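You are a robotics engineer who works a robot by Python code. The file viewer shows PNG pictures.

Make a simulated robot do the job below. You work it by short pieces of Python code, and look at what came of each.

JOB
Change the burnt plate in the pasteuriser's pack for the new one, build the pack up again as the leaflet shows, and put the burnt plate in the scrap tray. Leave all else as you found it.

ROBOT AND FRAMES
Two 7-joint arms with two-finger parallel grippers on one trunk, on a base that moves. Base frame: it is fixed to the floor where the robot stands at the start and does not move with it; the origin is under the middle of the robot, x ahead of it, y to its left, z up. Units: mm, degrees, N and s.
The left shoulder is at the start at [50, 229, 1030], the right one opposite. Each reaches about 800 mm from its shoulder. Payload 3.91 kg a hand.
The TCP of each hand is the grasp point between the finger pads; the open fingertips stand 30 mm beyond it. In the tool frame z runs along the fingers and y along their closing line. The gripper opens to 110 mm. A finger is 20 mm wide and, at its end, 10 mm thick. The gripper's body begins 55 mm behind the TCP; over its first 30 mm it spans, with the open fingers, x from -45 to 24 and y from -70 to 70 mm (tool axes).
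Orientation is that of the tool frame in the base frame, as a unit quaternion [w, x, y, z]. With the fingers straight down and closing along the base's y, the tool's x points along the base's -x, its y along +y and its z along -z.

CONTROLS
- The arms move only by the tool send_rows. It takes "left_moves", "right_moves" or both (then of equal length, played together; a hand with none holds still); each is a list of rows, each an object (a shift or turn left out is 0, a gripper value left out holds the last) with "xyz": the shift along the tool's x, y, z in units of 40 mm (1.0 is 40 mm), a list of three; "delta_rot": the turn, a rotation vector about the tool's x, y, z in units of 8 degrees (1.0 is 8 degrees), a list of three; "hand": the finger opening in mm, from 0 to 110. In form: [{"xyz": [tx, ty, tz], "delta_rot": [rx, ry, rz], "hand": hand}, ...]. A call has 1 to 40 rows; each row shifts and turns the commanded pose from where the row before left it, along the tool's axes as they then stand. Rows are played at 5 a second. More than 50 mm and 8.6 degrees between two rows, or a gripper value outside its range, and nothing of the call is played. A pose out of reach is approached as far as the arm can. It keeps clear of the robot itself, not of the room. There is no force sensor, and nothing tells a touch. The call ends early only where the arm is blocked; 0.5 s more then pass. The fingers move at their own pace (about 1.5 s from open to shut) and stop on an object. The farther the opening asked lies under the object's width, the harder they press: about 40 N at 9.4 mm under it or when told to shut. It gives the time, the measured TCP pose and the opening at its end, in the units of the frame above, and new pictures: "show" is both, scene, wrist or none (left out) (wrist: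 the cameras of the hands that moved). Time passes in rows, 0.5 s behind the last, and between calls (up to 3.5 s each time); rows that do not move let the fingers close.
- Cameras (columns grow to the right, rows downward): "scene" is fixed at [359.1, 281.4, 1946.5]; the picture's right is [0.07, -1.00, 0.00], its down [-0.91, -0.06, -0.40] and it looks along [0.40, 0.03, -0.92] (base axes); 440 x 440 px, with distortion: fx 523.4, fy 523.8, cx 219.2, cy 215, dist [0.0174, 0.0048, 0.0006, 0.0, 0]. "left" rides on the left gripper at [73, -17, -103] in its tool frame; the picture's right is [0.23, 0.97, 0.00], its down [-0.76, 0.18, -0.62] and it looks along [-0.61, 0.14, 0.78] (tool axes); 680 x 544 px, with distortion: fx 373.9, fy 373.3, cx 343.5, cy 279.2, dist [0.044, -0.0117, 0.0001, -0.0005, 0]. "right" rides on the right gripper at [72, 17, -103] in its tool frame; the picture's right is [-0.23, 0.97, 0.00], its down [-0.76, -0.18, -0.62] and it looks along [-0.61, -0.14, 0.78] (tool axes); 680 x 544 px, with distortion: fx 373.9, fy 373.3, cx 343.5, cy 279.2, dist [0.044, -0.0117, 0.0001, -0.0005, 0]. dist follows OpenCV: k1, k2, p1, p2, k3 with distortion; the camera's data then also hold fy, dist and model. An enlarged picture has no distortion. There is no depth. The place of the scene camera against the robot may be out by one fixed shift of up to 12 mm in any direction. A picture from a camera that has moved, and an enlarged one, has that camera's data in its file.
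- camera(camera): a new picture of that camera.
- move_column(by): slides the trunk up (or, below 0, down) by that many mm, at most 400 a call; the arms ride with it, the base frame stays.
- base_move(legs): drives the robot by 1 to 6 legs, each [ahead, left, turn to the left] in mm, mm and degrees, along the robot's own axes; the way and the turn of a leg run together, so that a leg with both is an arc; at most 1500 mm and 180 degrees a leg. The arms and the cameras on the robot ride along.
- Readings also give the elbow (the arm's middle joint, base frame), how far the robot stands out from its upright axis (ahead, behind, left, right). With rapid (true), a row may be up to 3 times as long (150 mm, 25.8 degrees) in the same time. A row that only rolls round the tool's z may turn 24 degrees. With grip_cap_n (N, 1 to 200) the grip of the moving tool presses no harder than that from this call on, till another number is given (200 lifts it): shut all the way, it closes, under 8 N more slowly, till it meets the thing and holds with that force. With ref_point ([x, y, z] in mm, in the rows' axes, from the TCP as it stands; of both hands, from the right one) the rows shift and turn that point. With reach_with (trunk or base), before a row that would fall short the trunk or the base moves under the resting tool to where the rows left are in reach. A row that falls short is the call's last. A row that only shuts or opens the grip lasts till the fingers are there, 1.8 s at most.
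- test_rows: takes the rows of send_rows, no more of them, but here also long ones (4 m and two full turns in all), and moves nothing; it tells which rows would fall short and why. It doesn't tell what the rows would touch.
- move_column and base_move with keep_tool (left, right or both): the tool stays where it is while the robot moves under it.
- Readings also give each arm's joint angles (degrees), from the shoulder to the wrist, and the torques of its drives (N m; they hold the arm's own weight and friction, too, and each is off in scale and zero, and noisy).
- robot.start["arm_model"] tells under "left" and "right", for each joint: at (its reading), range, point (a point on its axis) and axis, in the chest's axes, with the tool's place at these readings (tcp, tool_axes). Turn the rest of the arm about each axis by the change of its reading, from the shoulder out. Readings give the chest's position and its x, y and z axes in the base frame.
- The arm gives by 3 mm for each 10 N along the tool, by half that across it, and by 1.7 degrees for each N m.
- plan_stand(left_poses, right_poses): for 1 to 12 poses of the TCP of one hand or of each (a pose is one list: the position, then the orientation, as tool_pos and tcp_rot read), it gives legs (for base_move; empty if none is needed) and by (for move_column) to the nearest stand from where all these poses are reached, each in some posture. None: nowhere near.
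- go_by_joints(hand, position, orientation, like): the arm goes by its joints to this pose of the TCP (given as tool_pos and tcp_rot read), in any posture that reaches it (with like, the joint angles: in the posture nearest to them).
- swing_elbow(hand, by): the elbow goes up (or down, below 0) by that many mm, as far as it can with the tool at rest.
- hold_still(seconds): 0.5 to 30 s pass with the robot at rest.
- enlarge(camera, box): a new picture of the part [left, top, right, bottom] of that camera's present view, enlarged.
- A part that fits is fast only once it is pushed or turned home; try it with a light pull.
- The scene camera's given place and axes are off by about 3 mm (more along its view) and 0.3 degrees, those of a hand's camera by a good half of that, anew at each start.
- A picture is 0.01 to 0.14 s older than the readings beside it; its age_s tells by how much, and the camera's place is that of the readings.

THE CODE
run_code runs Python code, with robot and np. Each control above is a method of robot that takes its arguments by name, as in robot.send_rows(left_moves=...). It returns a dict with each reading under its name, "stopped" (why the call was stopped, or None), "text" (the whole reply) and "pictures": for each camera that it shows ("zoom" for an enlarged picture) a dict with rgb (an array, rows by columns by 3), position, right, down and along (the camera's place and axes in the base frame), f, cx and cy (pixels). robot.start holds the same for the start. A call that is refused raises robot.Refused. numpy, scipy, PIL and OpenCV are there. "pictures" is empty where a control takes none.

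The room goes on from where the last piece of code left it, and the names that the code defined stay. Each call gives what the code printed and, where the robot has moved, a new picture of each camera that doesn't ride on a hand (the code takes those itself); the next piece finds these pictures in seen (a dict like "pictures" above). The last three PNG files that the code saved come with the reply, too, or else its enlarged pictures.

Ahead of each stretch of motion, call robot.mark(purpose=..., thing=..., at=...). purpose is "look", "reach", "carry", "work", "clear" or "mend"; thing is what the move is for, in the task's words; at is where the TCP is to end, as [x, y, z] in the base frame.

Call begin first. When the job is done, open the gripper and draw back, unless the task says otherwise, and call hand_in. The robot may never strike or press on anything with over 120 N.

Request:
begin()

```text
The code runs in /workdir/runs/start0.
time: 0.0
left_tool_pos: [389.3, 150.3, 1023.6]
left_tcp_rot: [0.0, -0.002, 1.0, 0.0]
left_grip_width: 110.0
left_joint angles: [104.4, 39.3, -72.5, 107.4, -70.2, 111.4, -106.3]
left_joint torques: [13.14, -0.12, 4.56, -1.53, -0.08, 0.1, -0.12]
left_elbow: [292.9, 409.3, 1097.3]
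right_tool_pos: [378.5, -172.0, 1057.2]
right_tcp_rot: [0.0, 0.0, 1.0, 0.0]
right_grip_width: 110.1
right_joint angles: [108.0, 42.0, -70.6, 106.4, -66.3, 115.2, -107.9]
right_joint torques: [10.42, -1.39, 3.76, -2.64, 0.08, -0.04, -0.01]
right_elbow: [279.9, -420.7, 1111.2]
trunk travel left (down, up): [-250.0, 253.0]
robot x, y, heading: [-3.1, -1.0, 0.1]
stands out: [434.0, 295.0, 477.0, 490.0]
chest position: [-0.2, 0.1, 1030.2]
chest axes: [[1.0, 0.0, 0.0], [0.0, 1.0, 0.0], [0.0, 0.0, 1.0]]
at 0 s; pictures: scene
```

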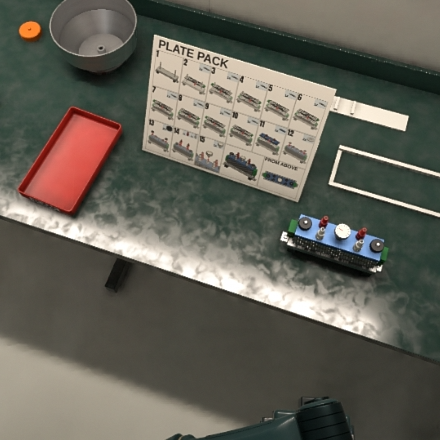

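```python
from PIL import Image
import json
print(robot.start.keys())
print(robot.start['text'])
print(json.dumps(robot.start['arm_model'])[:3000])
def save(p,name):
    Image.fromarray(np.asarray(p['rgb']).astype(np.uint8)).save(name)
r=robot.enlarge(camera='scene',box=[135,25,345,215])
p=r['pictures']['zoom']; print({k:v for k,v in p.items() if k!='rgb'}, p['rgb'].shape)
save(p,'a.png')
r=robot.enlarge(camera='scene',box=[270,185,400,295]); save(r['pictures']['zoom'],'b.png')
r=robot.enlarge(camera='scene',box=[310,80,440,230]); save(r['pictures']['zoom'],'c.png')
```

```text
dict_keys(['stopped', 'text', 'time', 'left_tool_pos', 'left_tcp_rot', 'left_grip_width', 'left_joint angles', 'left_joint torques', 'left_elbow', 'right_tool_pos', 'right_tcp_rot', 'right_grip_width', 'right_joint angles', 'right_joint torques', 'right_elbow', 'trunk travel left (down, up)', 'robot x, y, heading', 'stands out', 'chest position', 'chest axes', 'pictures', 'arm_model'])
time: 0.0
left_tool_pos: [389.3, 150.3, 1023.6]
left_tcp_rot: [0.0, -0.002, 1.0, 0.0]
left_grip_width: 110.0
left_joint angles: [104.4, 39.3, -72.5, 107.4, -70.2, 111.4, -106.3]
left_joint torques: [13.14, -0.12, 4.56, -1.53, -0.08, 0.1, -0.12]
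left_elbow: [292.9, 409.3, 1097.3]
right_tool_pos: [378.5, -172.0, 1057.2]
right_tcp_rot: [0.0, 0.0, 1.0, 0.0]
right_grip_width: 110.1
right_joint angles: [108.0, 42.0, -70.6, 106.4, -66.3, 115.2, -107.9]
right_joint torques: [10.42, -1.39, 3.76, -2.64, 0.08, -0.04, -0.01]
right_elbow: [279.9, -420.7, 1111.2]
trunk travel left (down, up): [-250.0, 253.0]
robot x, y, heading: [-3.1, -1.0, 0.1]
stands out: [434.0, 295.0, 477.0, 490.0]
chest position: [-0.2, 0.1, 1030.2]
chest axes: [[1.0, 0.0, 0.0], [0.0, 1.0, 0.0], [0.0, 0.0, 1.0]]
{"left": {"at": [104.44, 39.34, -72.5, 107.42, -70.18, 111.35, -106.34], "range": [[-66.0, 170.0], [-23.0, 147.0], [-147.0, 147.0], [2.0, 144.0], [-164.0, 164.0], [-115.0, 115.0], [-172.0, 172.0]], "point": [[50.0, 164.6, 0.0], [50.0, 229.0, 0.0], [119.7, 288.0, 17.9], [292.4, 410.8, 68.6], [335.0, 332.7, 109.9], [388.6, 150.4, 184.1], [388.7, 150.4, 129.1]], "axis": [[0.0, -1.0, 0.0], [-0.2493, 0.0, 0.9684], [-0.749, -0.6339, -0.1928], [0.4224, -0.2326, -0.8761], [-0.2629, 0.8935, -0.364], [0.9593, 0.2825, 0.0005], [-0.0005, -0.0002, 1.0]], "slides": [false, false, false, false, false, false, false], "tcp": [388.7, 150.4, -5.9], "tool_axes": [[-1.0, -0.0013, -0.0005], [-0.0013, 1.0, 0.0002], [0.0005, 0.0002, -1.0]]}, "right": {"at": [107.97, 42.0, -70.59, 106.44, -66.25, 115.16, -107.85], "range": [[-66.0, 170.0], [-23.0, 147.0], [-147.0, 147.0], [2.0, 144.0], [-164.0, 164.0], [-115.0, 115.0], [-172.0, 172.0]], "point": [[50.0, -164.6, 0.0], [50.0, -229.0, 0.0], [115.7, -291.2, 21.3], [279.1, -422.4, 81.3], [322.1, -348.6, 129.4], [378.7, -172.8, 216.1], [378.7, -172.8, 161.1]], "axis": [[0.0, -1.0, 0.0], [0.3085, 0.0, -0.9512], [0.7069, -0.6691, 0.2292], [-0.5025, -0.247, 0.8285], [0.2774, 0.8616, 0.4251], [-0.9519, 0.3065, 0.0001], [-0.0001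, 0.0, -1.0]], "slides": [false, false, false, false, false, false, false], "tcp": [378.7, -172.8, 26.1], "tool_axes": [[-1.0, -0.0001, 0.0001], [-0.0001, 1.0, 0.0], [-0.0001, 0.0, -1.0]]}}
{'position': array([ 359.1,  281.4, 1946.5]), 'right': array([ 0.065 , -0.9979,  0.    ]), 'down': array([-0.9146, -0.0596, -0.4   ]), 'along': array([ 0.3991,  0.026 , -0.9165]), 'f': 1097.8, 'cx': 176.4, 'cy': 418.6, 'age_s': 0.047} (440, 440, 3)
at 0 s; pictures: a.png, b.png, c.png
```

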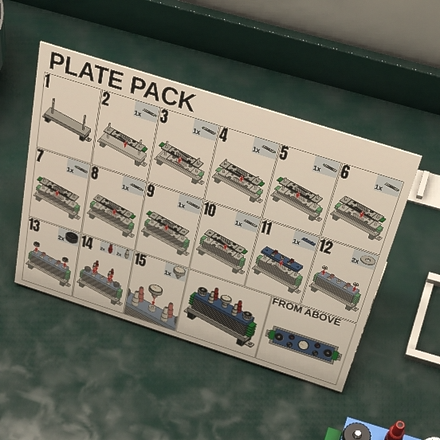

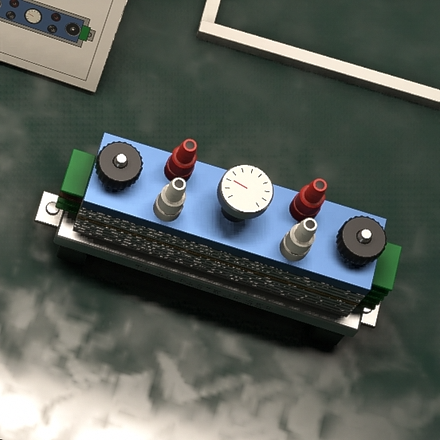

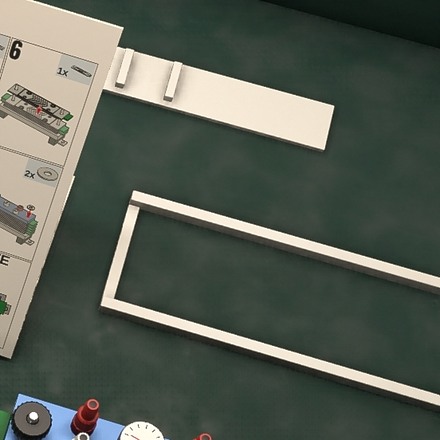

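```python
import cv2
def zoom(cam,box):
    return robot.enlarge(camera=cam,box=box)['pictures']['zoom']
def mosaic(cam,x0,y0,nx,ny,s=72):
    rows=[]
    for j in range(ny):
        rows.append(np.hstack([zoom(cam,[x0+i*s,y0+j*s,x0+(i+1)*s,y0+(j+1)*s])['rgb'] for i in range(nx)]))
    return np.vstack(rows)
m=mosaic('scene',135,30,3,3,70)
print(m.shape)
Image.fromarray(m.astype(np.uint8)).save('a.png')
for c,n in (('left','b.png'),('right','c.png')):
    p=robot.camera(camera=c)['pictures'][c]; save(p,n); print({k:v for k,v in p.items() if k!='rgb'})
```

```text
(1320, 1320, 3)
{'position': array([ 317. ,  133.8, 1125.9]), 'right': array([-2.271e-01,  9.739e-01, -4.000e-04]), 'down': array([0.7612, 0.1777, 0.6237]), 'along': array([ 0.6074,  0.1414, -0.7817]), 'f': 373.9, 'cx': 343.5, 'cy': 279.2, 'fy': 373.3, 'dist': array([ 0.044 , -0.0117,  0.0001, -0.0005,  0.    ]), 'model': 'radial', 'age_s': 0.053}
{'position': array([ 303.6, -155.8, 1159.2]), 'right': array([ 0.2273,  0.9739, -0.0024]), 'down': array([ 0.7619, -0.1763,  0.6232]), 'along': array([ 0.6065, -0.1435, -0.782 ]), 'f': 373.9, 'cx': 343.5, 'cy': 279.2, 'fy': 373.3, 'dist': array([ 0.044 , -0.0117,  0.0001, -0.0005,  0.    ]), 'model': 'radial', 'age_s': 0.043}
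at 0 s; pictures: a.png, b.png, c.png
```

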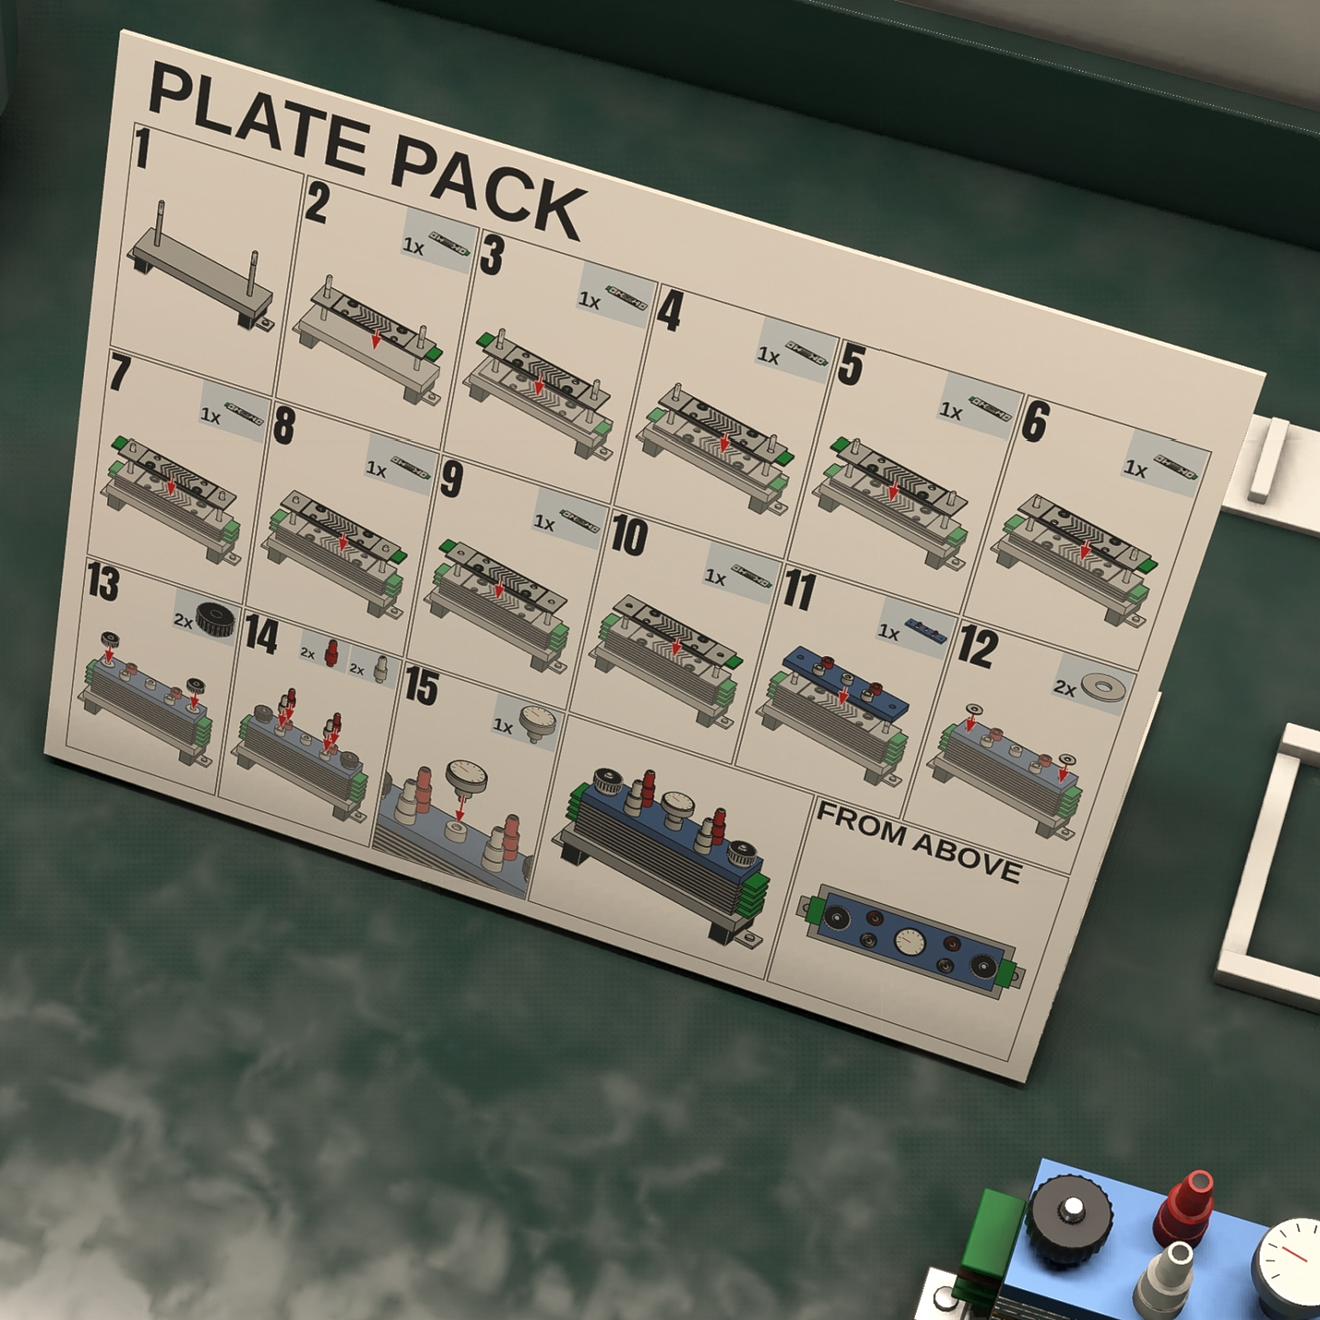

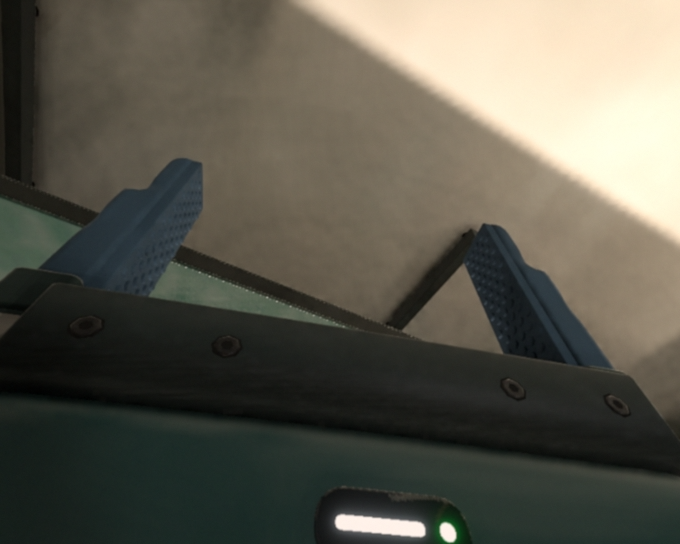

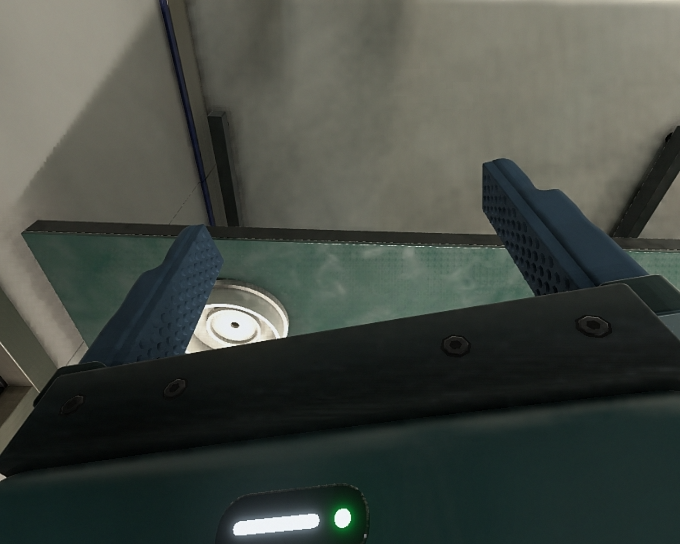

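```python
m=mosaic('scene',272,190,3,2,42)
Image.fromarray(m.astype(np.uint8)).save('a.png')
m=mosaic('scene',0,0,3,3,146)
Image.fromarray(m.astype(np.uint8)).save('b.png')
m=mosaic('scene',138,112,4,2,45)
Image.fromarray(m.astype(np.uint8)).save('c.png')
```

```text
at 0 s; pictures: a.png, b.png, c.png
```

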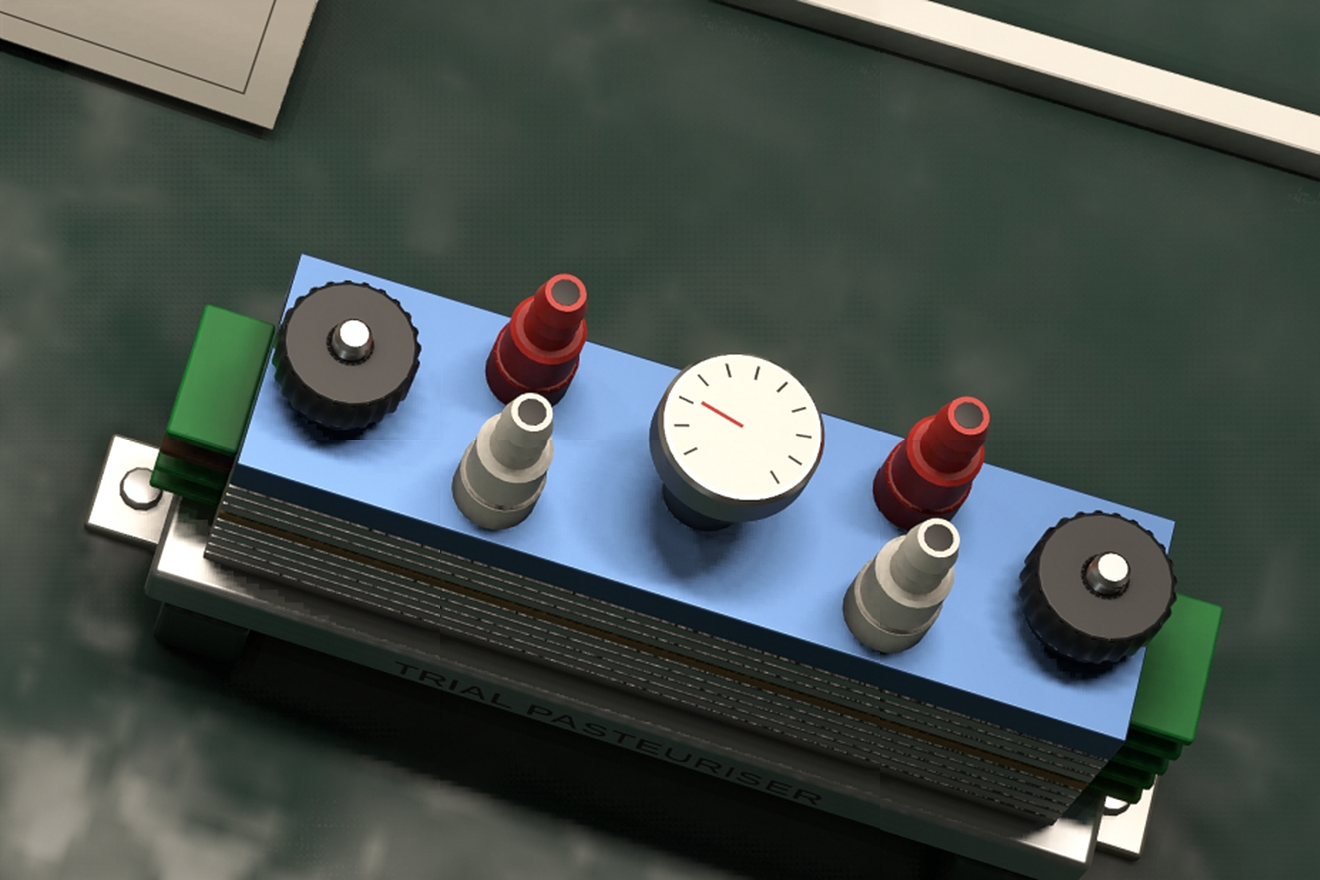

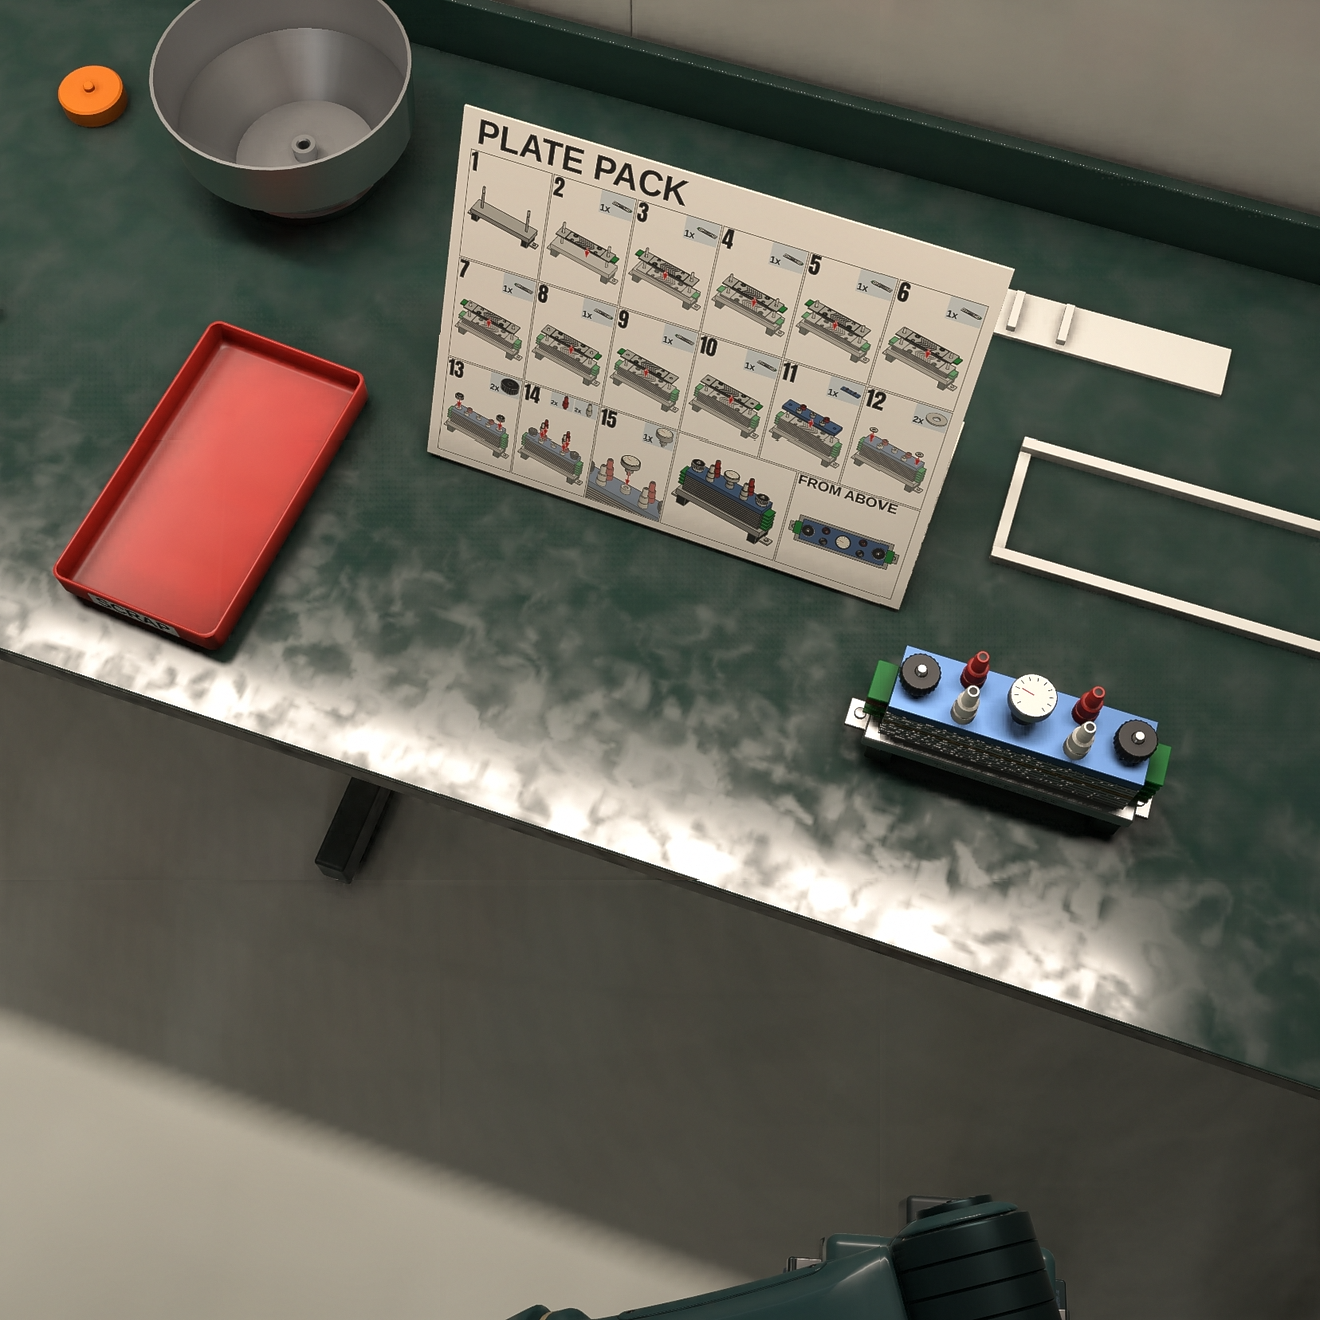

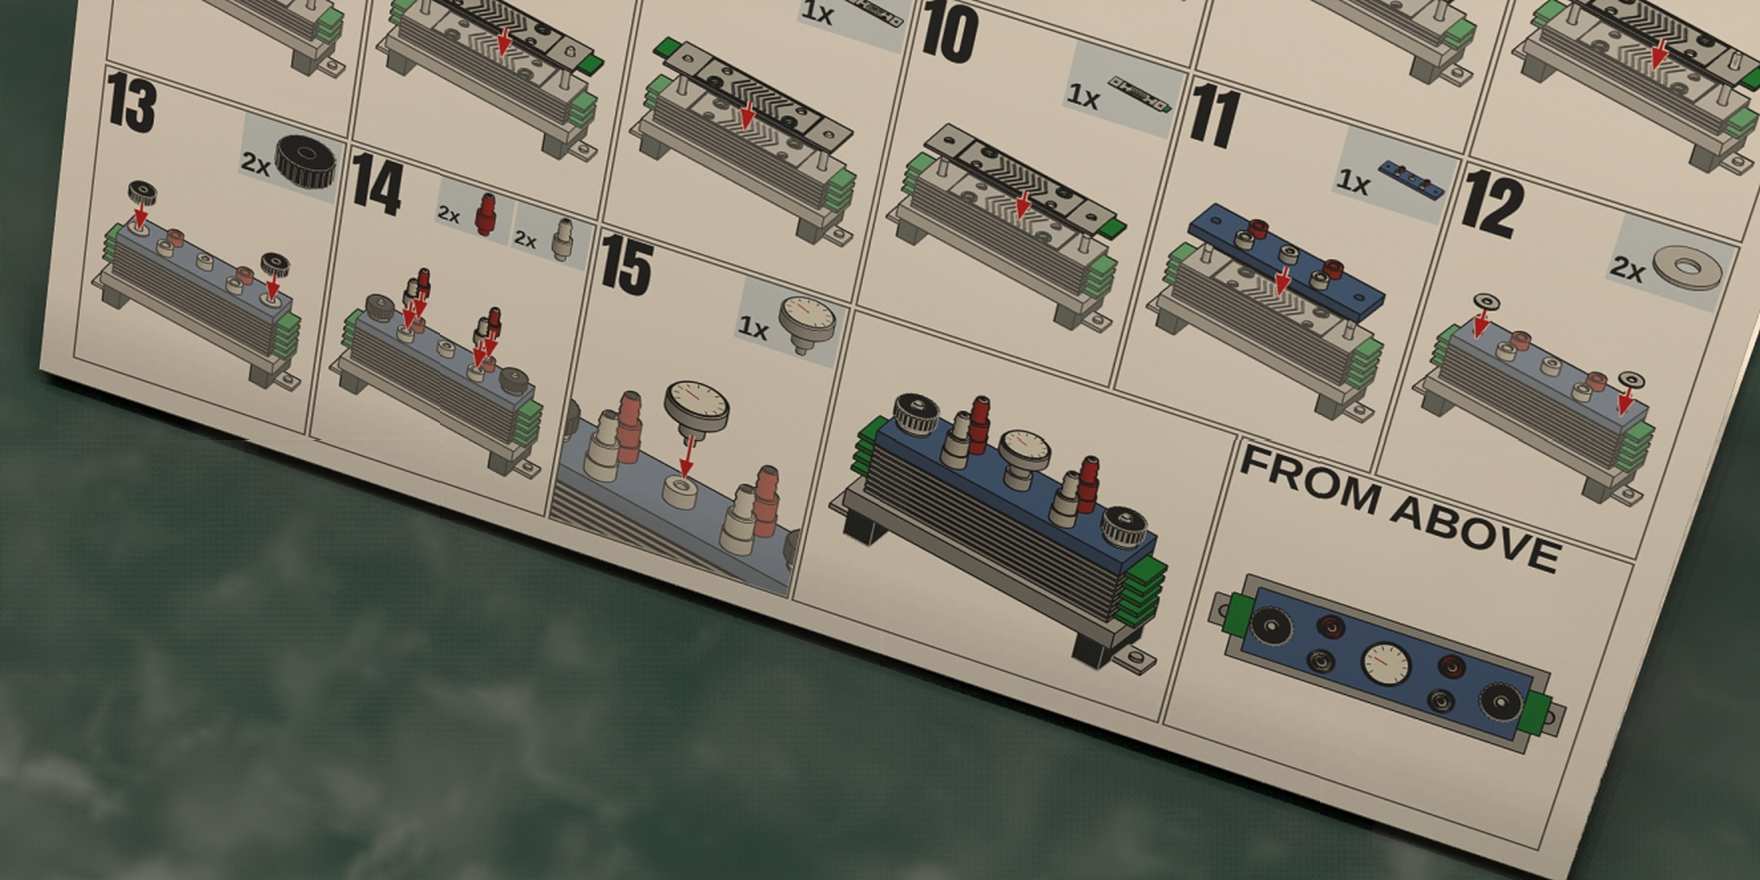

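```python
from scipy.spatial.transform import Rotation as Rot
def ray(p,u,v):
    d=p.get('dist',None)
    fx=p['f']; fy=p.get('fy',fx)
    if d is not None:
        K=np.array([[fx,0,p['cx']],[0,fy,p['cy']],[0,0,1.]])
        xy=cv2.undistortPoints(np.array([[[u,v]]],float),K,np.array(d,float))[0,0]
    else: xy=np.array([(u-p['cx'])/fx,(v-p['cy'])/fy])
    r=np.array(p['along'])+xy[0]*np.array(p['right'])+xy[1]*np.array(p['down'])
    return np.array(p['position'],float), r/np.linalg.norm(r)
def onz(p,u,v,z):
    o,r=ray(p,u,v); return o+r*(z-o[2])/r[2]
def proj(p,X):
    X=np.atleast_2d(X)-np.array(p['position'])
    c=np.stack([X@p['right'],X@p['down'],X@p['along']],1)
    x=c[:,0]/c[:,2]; y=c[:,1]/c[:,2]
    d=p.get('dist',None)
    if d is not None:
        r2=x*x+y*y; k=1+d[0]*r2+d[1]*r2**2+d[4]*r2**3
        x,y=x*k+2*d[2]*x*y+d[3]*(r2+2*x*x), y*k+d[2]*(r2+2*y*y)+2*d[3]*x*y
    return np.stack([p['cx']+p['f']*x,p['cy']+p.get('fy',p['f'])*y],1)
def tri(*obs):
    A=np.zeros((3,3));b=np.zeros(3);R=[]
    for p,u,v in obs:
        o,r=ray(p,u,v);M=np.eye(3)-np.outer(r,r);A+=M;b+=M@o;R.append((o,M))
    X=np.linalg.solve(A,b); return X,[round(float(np.linalg.norm(M@(X-o))),2) for o,M in R]
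np.set_printoptions(precision=2,suppress=True)
S0=robot.camera(camera='scene')['pictures']['scene']
L0=robot.camera(camera='left')['pictures']['left']
R0=robot.camera(camera='right')['pictures']['right']
k=146/440
for z in (700,750,800,850,900):
    print(z,onz(S0,0,648*k,z),onz(S0,438,1088*k,z),'|',onz(R0,25,232,z),onz(R0,450,245,z),onz(R0,670,249,z),'|',onz(L0,0,195,z),onz(L0,350,327,z))
save(zoom('right',[0,180,340,440]),'a.png')
save(zoom('scene',[310,85,370,145]),'b.png')
```

```text
700 [865.1  883.38 700.  ] [ 568.48 -210.72  700.  ] | [ 477.19 -654.21  700.  ] [632.56 -74.27 700.  ] [711.41 230.18 700.  ] | [ 615.37 -221.62  700.  ] [742.26 243.67 700.  ]
750 [844.8  859.24 750.  ] [ 560.08 -190.98  750.  ] | [ 458.29 -599.94  750.  ] [596.74 -83.15 750.  ] [667.01 188.15 750.  ] | [ 580.34 -179.9   750.  ] [692.34 230.77 750.  ]
800 [824.5  835.09 800.  ] [ 551.68 -171.24  800.  ] | [ 439.39 -545.67  800.  ] [560.93 -92.02 800.  ] [622.6  146.12 800.  ] | [ 545.31 -138.17  800.  ] [642.41 217.87 800.  ]
850 [804.21 810.94 850.  ] [ 543.29 -151.5   850.  ] | [ 420.49 -491.4   850.  ] [ 525.11 -100.9   850.  ] [578.2 104.1 850. ] | [510.28 -96.44 850.  ] [592.49 204.97 850.  ]
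900 [783.91 786.8  900.  ] [ 534.89 -131.76  900.  ] | [ 401.58 -437.13  900.  ] [ 489.29 -109.78  900.  ] [533.79  62.07 900.  ] | [475.25 -54.72 900.  ] [542.56 192.07 900.  ]
at 0 s; pictures: a.png, b.png
```

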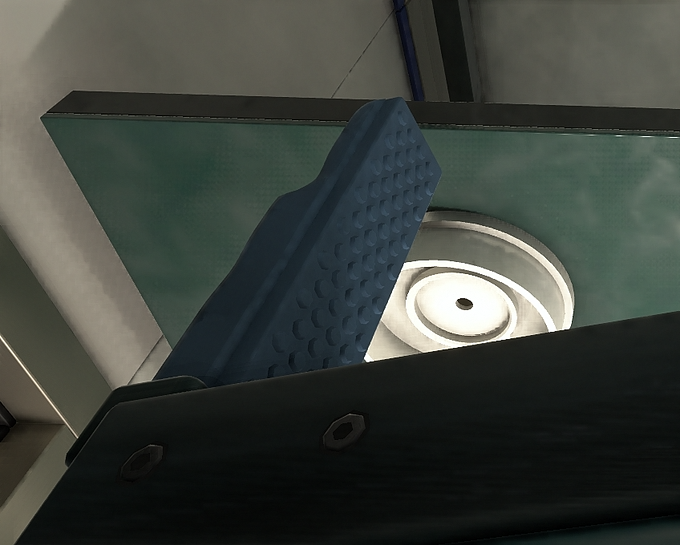

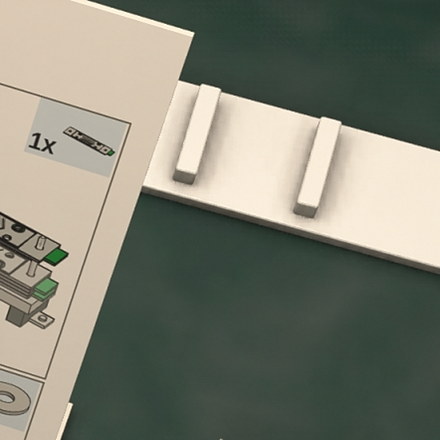

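```python
def hires(cam,box,s=6.0):
    x0,y0,x1,y1=box
    W,H=(440,440) if cam=='scene' else (680,544)
    base=S0 if cam=='scene' else (L0 if cam=='left' else R0)
    tw,th=W/s,H/s
    nx=max(1,int(np.ceil((x1-x0)/(tw*0.9)))); ny=max(1,int(np.ceil((y1-y0)/(th*0.9))))
    f=base['f']*s; cx=(base['cx']-x0)*s; cy=(base['cy']-y0)*s
    ow,oh=int((x1-x0)*s),int((y1-y0)*s)
    out=np.zeros((oh,ow,3),np.uint8)
    for j in range(ny):
        for i in range(nx):
            mx=x0+(i+.5)*(x1-x0)/nx; my=y0+(j+.5)*(y1-y0)/ny
            l=min(max(mx-tw/2,0),W-tw); t=min(max(my-th/2,0),H-th)
            z=zoom(cam,[l,t,l+tw,t+th])
            a=f/z['f']; b=f/z.get('fy',z['f'])
            M=np.array([[a,0,cx-a*z['cx']],[0,b,cy-b*z['cy']]])
            w=cv2.warpAffine(np.asarray(z['rgb']).astype(np.uint8),M,(ow,oh),flags=cv2.INTER_CUBIC)
            m=cv2.warpAffine(np.ones(z['rgb'].shape[:2],np.uint8),M,(ow,oh),flags=cv2.INTER_NEAREST)
            m=cv2.erode(m,np.ones((5,5),np.uint8))>0
            out[m]=w[m]
    return dict(rgb=out,position=z['position'],right=z['right'],down=z['down'],along=z['along'],f=f,cx=cx,cy=cy)
def grid(p,name,step=100,pts=None):
    im=np.ascontiguousarray(np.asarray(p['rgb']).astype(np.uint8)).copy()
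    h,w=im.shape[:2]
    for x in range(0,w,step):
        cv2.line(im,(x,0),(x,8),(255,255,0),1); cv2.putText(im,str(x),(x+2,20),0,0.4,(255,255,0),1)
    for y in range(0,h,step):
        cv2.line(im,(0,y),(8,y),(255,255,0),1); cv2.putText(im,str(y),(10,y+4),0,0.4,(255,255,0),1)
    if pts is not None:
        for q in proj(p,np.array(pts)):
            if np.all(np.abs(q)<1e4): cv2.drawMarker(im,(int(round(q[0])),int(round(q[1]))),(255,0,255),cv2.MARKER_CROSS,9,1)
    Image.fromarray(im).save(name)
H0=hires('scene',[272,200,398,285],10)
grid(H0,'a.png')
H1=hires('scene',[318,85,440,225],7)
grid(H1,'b.png')
```

```text
at 0 s; pictures: a.png, b.png
```

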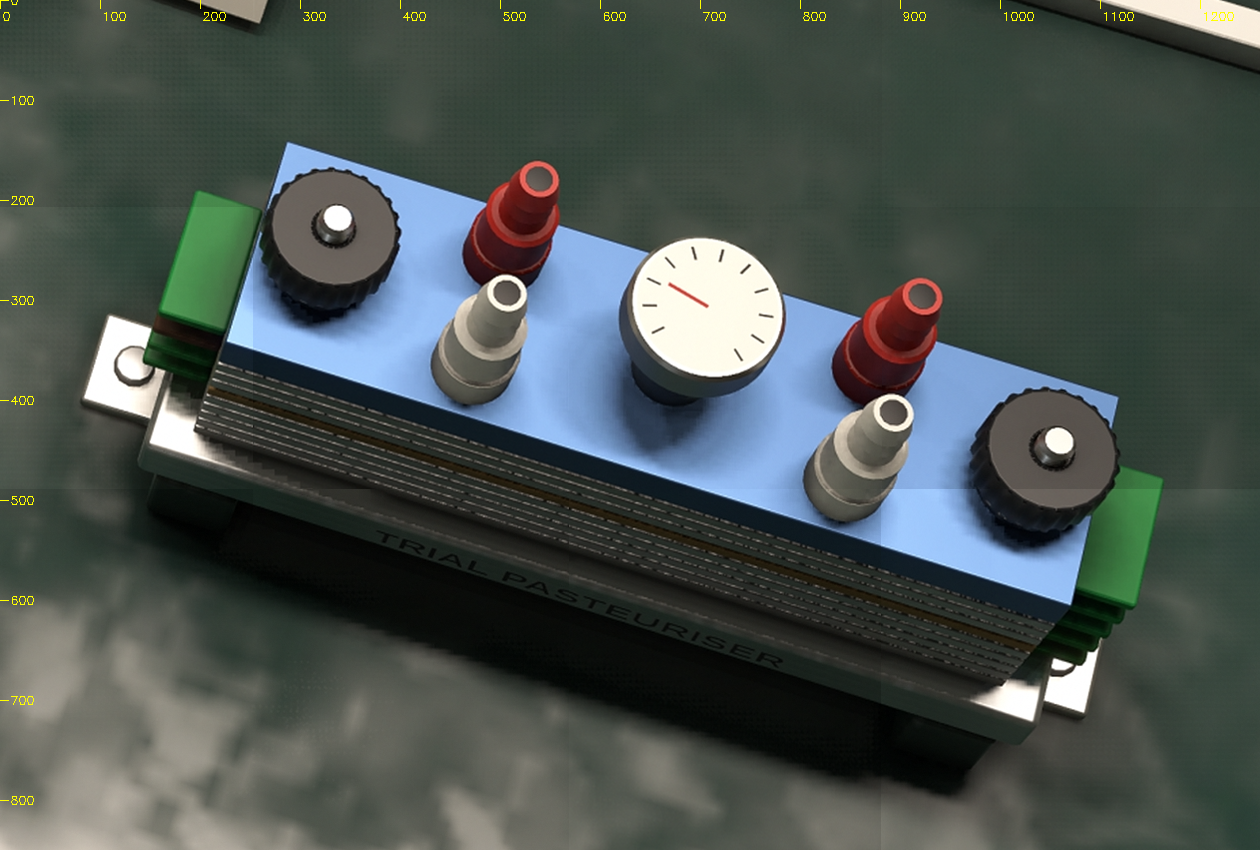

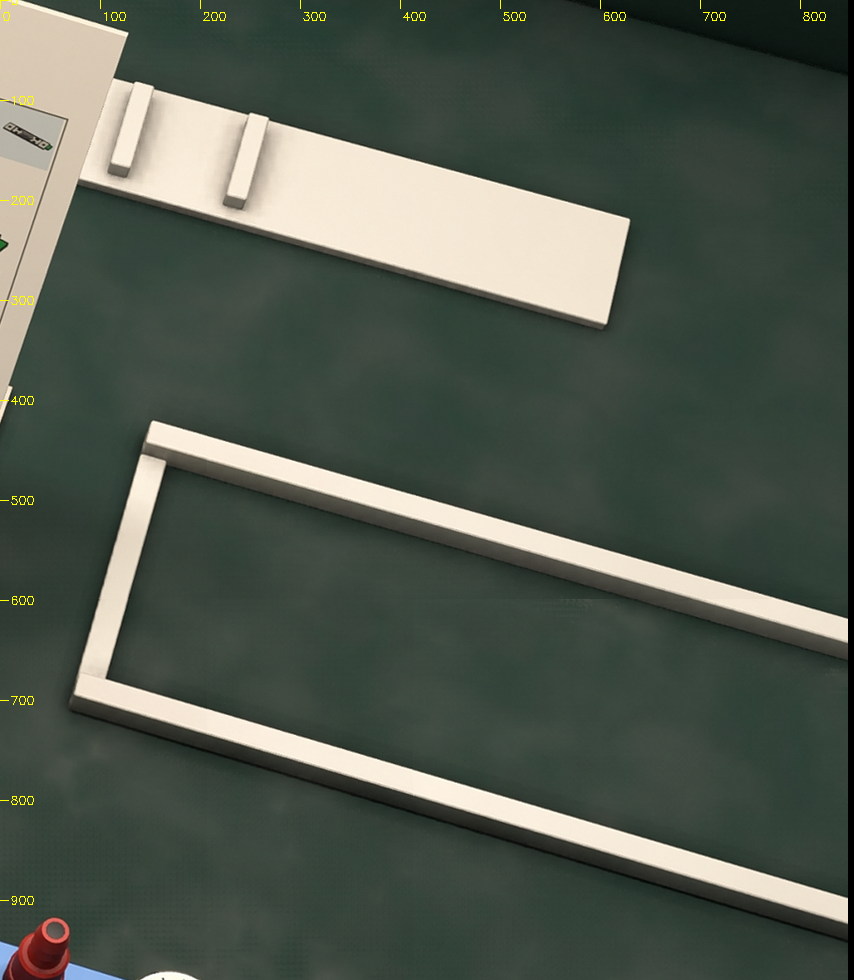

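```python
ZB=765
a=onz(H0,224,343,850);b=onz(H0,1071,604,850);c=onz(H0,288,142,850);d=onz(H0,1118,397,850)
print(np.degrees(np.arctan2(*(a-b)[:2])),np.degrees(np.arctan2(*(c-d)[:2])),np.linalg.norm(a-b),np.linalg.norm(c-d),np.linalg.norm(a-c),np.linalg.norm(b-d))
TH=np.radians(-15.2)
RB=Rot.from_rotvec([0,0,TH]).as_matrix()
def toB(X): return (np.array(X)@RB)
def frB(X): return (np.array(X)@RB.T)
# feet tabs on bench
for nm,uv,z in [('footL near',(81,402),768),('footL far',(108,315),768),('footR near',(1084,714),768),('boltL',(133,364),771)]:
    print(nm,toB(onz(H0,*uv,z)))
for z in (840,850,860,870):
    print(z,'cover',[toB(onz(H0,*uv,z))[:2] for uv in [(224,343),(1071,604),(288,142),(1118,397)]])
for z in (780,790,800,810):
    print(z,'base',[toB(onz(H0,*uv,z))[:2] for uv in [(146,446),(1034,722),(196,431),(1003,684)]])
for z in (870,880,890,900):
    print(z,'rods',[toB(onz(H0,*uv,z))[:2] for uv in [(337,218),(1059,440),(331,226),(1048,448),(708,306),(507,293),(893,412),(539,179),(922,297)]])
print('rack',[toB(onz(H1,*uv,780))[:2] for uv in [(153,422),(73,693),(846,620),(846,922)]])
print('strip',[toB(onz(H1,*uv,771))[:2] for uv in [(629,219),(606,323),(113,79),(80,179),(143,84),(260,115)]])
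print('tray',[toB(onz(S0,*uv,790))[:2] for uv in [(72,106),(123,124),(73,213),(17,191)]])
print('leaf',[toB(onz(S0,*uv,765))[:2] for uv in [(142,150),(299,202)]])
for z in (765,850,900,950,1000): print(z,[toB(onz(S0,*uv,z))[:2] for uv in [(154,35),(337,89)]])
print('edge',toB(onz(S0,0,648*k,765)),toB(onz(S0,438,1088*k,765)), 'disc',toB(onz(R0,235,325,775)))
print('back',toB(onz(S0,438,94,765)))
```

```text
14.91234620378815 15.184565878940177 193.13351787673483 192.39535057430416 52.370901386328704 51.45101568860955
footL near [744.18 372.45 768.  ]
footL far [767.95 372.57 768.  ]
footR near [745.33 127.89 768.  ]
boltL [756.43 363.33 771.  ]
840 cover [array([739.66, 345.34]), array([740.64, 150.45]), array([792.51, 344.82]), array([792.56, 150.67])]
850 cover [array([735.44, 345.52]), array([736.41, 152.39]), array([787.81, 345.01]), array([787.86, 152.61])]
860 cover [array([731.22, 345.71]), array([732.18, 154.34]), array([783.11, 345.19]), array([783.17, 154.55])]
870 cover [array([727.  , 345.89]), array([727.96, 156.28]), array([778.42, 345.38]), array([778.47, 156.5 ])]
780 base [array([733.66, 354.66]), array([734.85, 140.89]), array([741.17, 344.46]), array([741.58, 149.66])]
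790 base [array([729.71, 354.75]), array([730.89, 142.81]), array([737.15, 344.65]), array([737.56, 151.51])]
800 base [array([725.76, 354.85]), array([726.93, 144.74]), array([733.13, 344.83]), array([733.54, 153.37])]
810 base [array([721.8 , 354.94]), array([722.96, 146.67]), array([729.12, 345.01]), array([729.52, 155.22])]
870 rods [array([764.07, 330.13]), array([764.34, 166.66]), array([761.77, 330.88]), array([761.72, 168.54]), array([770.27, 246.84]), array([758.85, 289.74]), array([758.96, 202.52]), array([787.91, 289.83]), array([787.76, 202.47])]
880 rods [array([759.51, 330.46]), array([759.77, 168.51]), array([757.22, 331.21]), array([757.17, 170.38]), array([765.65, 247.95]), array([754.33, 290.44]), array([754.45, 204.03]), array([783.12, 290.53]), array([782.98, 203.99])]
890 rods [array([754.95, 330.79]), array([755.2 , 170.36]), array([752.68, 331.53]), array([752.63, 172.21]), array([761.03, 249.05]), array([749.81, 291.15]), array([749.93, 205.55]), array([778.33, 291.24]), array([778.19, 205.5 ])]
900 rods [array([750.38, 331.12]), array([750.64, 172.2 ]), array([748.14, 331.86]), array([748.09, 174.04]), array([756.41, 250.15]), array([745.3 , 291.85]), array([745.41, 207.06]), array([773.55, 291.94]), array([773.41, 207.02])]
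rack [array([1041.09,  299.85]), array([922.59, 300.29]), array([1041.43,   44.4 ]), array([922.99,  24.79])]
strip [array([1193.46,  148.85]), array([1144.45,  148.29]), array([1192.63,  350.66]), array([1143.27,  351.42]), array([1194.11,  339.07]), array([1194.64,  292.82])]
tray [array([921.37, 999.92]), array([913.46, 850.46]), array([640.82, 864.66]), array([ 650.08, 1019.56])]
leaf [array([869.8 , 782.86]), array([858.28, 356.51])]
765 [array([1236.11,  895.33]), array([1222.48,  349.29])]
850 [array([1166.81,  857.23]), array([1154.15,  350.47])]
900 [array([1126.04,  834.81]), array([1113.96,  351.17])]
950 [array([1085.27,  812.4 ]), array([1073.77,  351.86])]
1000 [array([1044.5 ,  789.99]), array([1033.58,  352.56])]
edge [ 585.99 1042.09  765.  ] [586.58 -32.39 765.  ] disc [ 730.86 -214.85  775.  ]
back [1294.6    85.22  765.  ]
at 0 s; pictures: none, as the robot has not moved
```

```python
AM=robot.start['arm_model']
def fk(hand,q):
    m=AM[hand]; R=np.eye(3); t=np.zeros(3); pts=[]
    for i in range(7):
        a=np.array(m['axis'][i]);a=a/np.linalg.norm(a); p=np.array(m['point'][i])
        pts.append(R@p+t)
        Ri=Rot.from_rotvec(a*np.radians(q[i]-m['at'][i])).as_matrix()
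        t=t+R@(p-Ri@p); R=R@Ri
    return R@np.array(m['tcp'])+t, R@np.array(m['tool_axes']).T, pts
from scipy.optimize import least_squares
def Rdown(yaw): # yaw in the world, degrees
    return Rot.from_euler('z',yaw,degrees=True).as_matrix()@np.diag([-1.,1,-1])
def ik(hand,P,R,q0=None,w=0.002):
    m=AM[hand]; q0=np.array(m['at'] if q0 is None else q0,float); rg=np.array(m['range'])
    q0=np.clip(q0,rg[:,0]+1,rg[:,1]-1)
    def f(q):
        p,r,_=fk(hand,q); return np.r_[p-P,Rot.from_matrix(r@R.T).as_rotvec()*200,w*(q-q0)]
    s=least_squares(f,q0,bounds=(rg[:,0],rg[:,1])); return s.x,np.linalg.norm(s.fun[:6])
for n0 in (330,360,390):
    print(n0)
    for h,P,yaw in [('left',[757,331,895],0),('right',[757,170,895],0),('left',[757,250,860],90),('right',[757,250,860],90),('right',[757,250,860],-90),('left',[757,250,860],-90),('right',[982,-50,810],0),('right',[982,0,810],0),('left',[770,910,820],0)]:
        q,e=ik(h,np.array(P)-[n0,250,1030],Rdown(yaw)); print(h,P,yaw,q.round(0),round(e,1))
```

```text
330
left [757, 331, 895] 0 [  92.   29.  -83.  104.  -86.   98. -105.] 0.0
right [757, 170, 895] 0 [  93.   29.  -83.  104.  -86.   97. -105.] 0.0
left [757, 250, 860] 90 [ 90.  15. -86.  95. -90.  94. -10.] 0.0
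right [757, 250, 860] 90 [  98.   15.  -96.  104.  -90.   85. -172.] 46.7
right [757, 250, 860] -90 [ 91.  15. -87.  95. -89.  93. -10.] 0.0
left [757, 250, 860] -90 [  98.   15.  -96.  104.  -90.   85. -172.] 46.7
right [982, -50, 810] 0 [  87.   20.  -91.   28.  -90.   86. -172.] 4.1
right [982, 0, 810] 0 [  87.   15.  -91.   26.  -90.   87. -169.] 0.0
left [770, 910, 820] 0 [ 123.   76. -139.   73.  -90.   72. -172.] 71.6
360
left [757, 331, 895] 0 [  92.   31.  -82.  110.  -85.   98. -100.] 0.0
right [757, 170, 895] 0 [  92.   31.  -83.  110.  -85.   97. -100.] 0.0
left [757, 250, 860] 90 [ 90.  16. -86. 102. -90.  94.  -5.] 0.0
right [757, 250, 860] 90 [  95.   16.  -92.  107.  -90.   89. -172.] 32.6
right [757, 250, 860] -90 [ 90.  16. -87. 102. -89.  93.  -5.] 0.0
left [757, 250, 860] -90 [  95.   16.  -92.  107.  -90.   89. -172.] 32.6
right [982, -50, 810] 0 [  87.   30.  -90.   46.  -91.   87. -164.] 0.0
right [982, 0, 810] 0 [  87.   26.  -90.   48.  -91.   87. -158.] 0.0
left [770, 910, 820] 0 [ 133.   80. -147.   77.  -92.   74. -172.] 68.5
390
left [757, 331, 895] 0 [ 92.  32. -81. 117. -84.  98. -95.] 0.0
right [757, 170, 895] 0 [ 92.  32. -82. 117. -84.  97. -94.] 0.0
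left [757, 250, 860] 90 [ 90.  17. -86. 108. -89.  94.   1.] 0.0
right [757, 250, 860] 90 [  91.   16.  -88.  111.  -90.   93. -172.] 18.0
right [757, 250, 860] -90 [ 90.  17. -87. 108. -89.  93.   1.] 0.0
left [757, 250, 860] -90 [  91.   16.  -88.  111.  -90.   93. -172.] 18.0
right [982, -50, 810] 0 [  86.   37.  -89.   60.  -92.   88. -157.] 0.0
right [982, 0, 810] 0 [  86.   33.  -89.   62.  -92.   88. -151.] 0.0
left [770, 910, 820] 0 [ 138.   86. -147.   81.  -96.   80. -172.] 67.4
at 0 s; pictures: none, as the robot has not moved
```

```python
tgt=frB([365,255,0]); d=tgt[:2]-np.array([-3.1,-1.0]); th=np.radians(-15.3)
c,s=np.cos(-th/2-np.radians(.1)),np.sin(-th/2-np.radians(.1))
v=np.array([c*d[0]-s*d[1],s*d[0]+c*d[1]])/np.sinc(th/2/np.pi)
print(tgt,v)
robot.mark(purpose='reach',thing="the pack's nuts",at=[float(x) for x in frB([757,400,1024])])
r=robot.base_move(legs=[[float(v[0]),float(v[1]),-15.3]])
print(r['text']); last=r
print(toB(r['left_tool_pos']),toB(r['right_tool_pos']),toB(r['chest position']))
L1=robot.camera(camera='left')['pictures']['left']; R1=robot.camera(camera='right')['pictures']['right']
grid(L1,'a.png'); grid(R1,'b.png')
```

```text
[419.09 150.38   0.  ] [399.83 206.15]
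time: 3.0
left_tool_pos: [837.5, 190.8, 1023.3]
left_tcp_rot: [0.0, 0.134, 0.991, 0.0]
left_grip_width: 110.0
left_joint angles: [104.4, 39.3, -72.5, 107.4, -70.2, 111.3, -106.3]
left_joint torques: [13.08, -0.25, 4.72, -1.37, 0.0, 0.08, -0.11]
left_elbow: [816.3, 468.6, 1099.3]
right_tool_pos: [741.1, -118.8, 1056.5]
right_tcp_rot: [0.0, 0.137, 0.991, 0.0]
right_grip_width: 110.1
right_joint angles: [108.0, 42.0, -70.6, 106.4, -66.3, 115.2, -107.8]
right_joint torques: [10.47, -1.12, 3.91, -2.72, 0.06, -0.05, -0.03]
right_elbow: [577.1, -332.3, 1111.1]
trunk travel left (down, up): [-250.0, 253.0]
robot x, y, heading: [421.6, 152.0, -15.8]
stands out: [434.0, 295.0, 477.0, 490.0]
chest position: [422.2, 151.4, 1029.3]
chest axes: [[0.9633, -0.2683, -0.0001], [0.2683, 0.9633, 0.0], [0.0001, 0.0, 1.0]]
[ 758.18  403.71 1023.3 ] [ 746.32   79.66 1056.5 ] [ 367.73  256.8  1029.3 ]
at 3 s; pictures: scene, a.png, b.png
```

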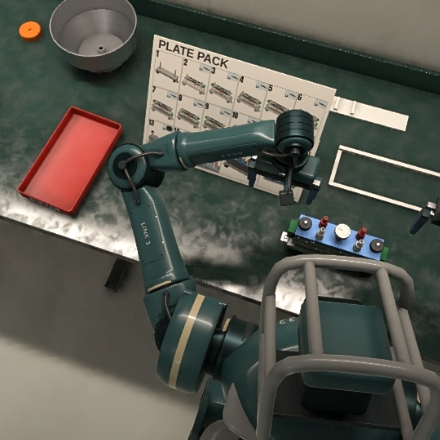

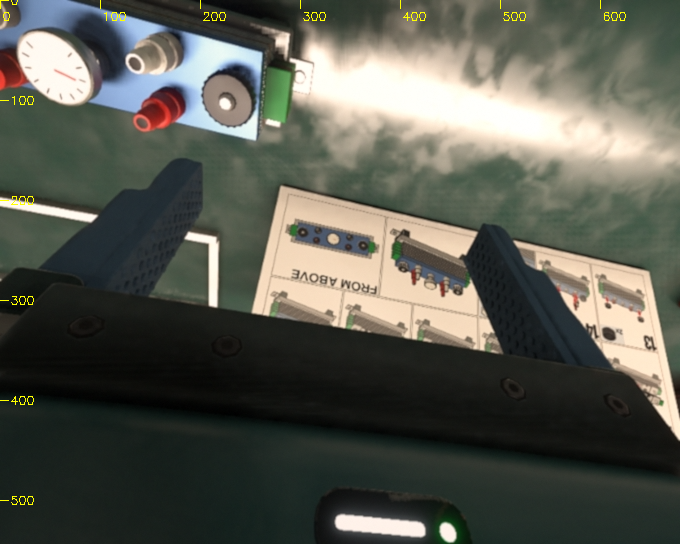

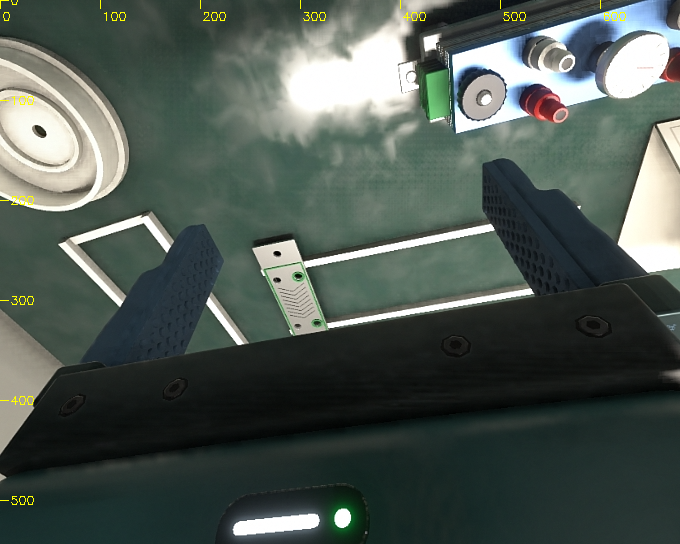

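```python
HL1=hires('left',[0,0,330,160],4.5); grid(HL1,'a.png')
HR1=hires('right',[380,0,680,150],5); grid(HR1,'b.png')
HR1b=hires('right',[230,220,360,350],6); grid(HR1b,'c.png')
```

```text
at 3 s; pictures: a.png, b.png, c.png
```

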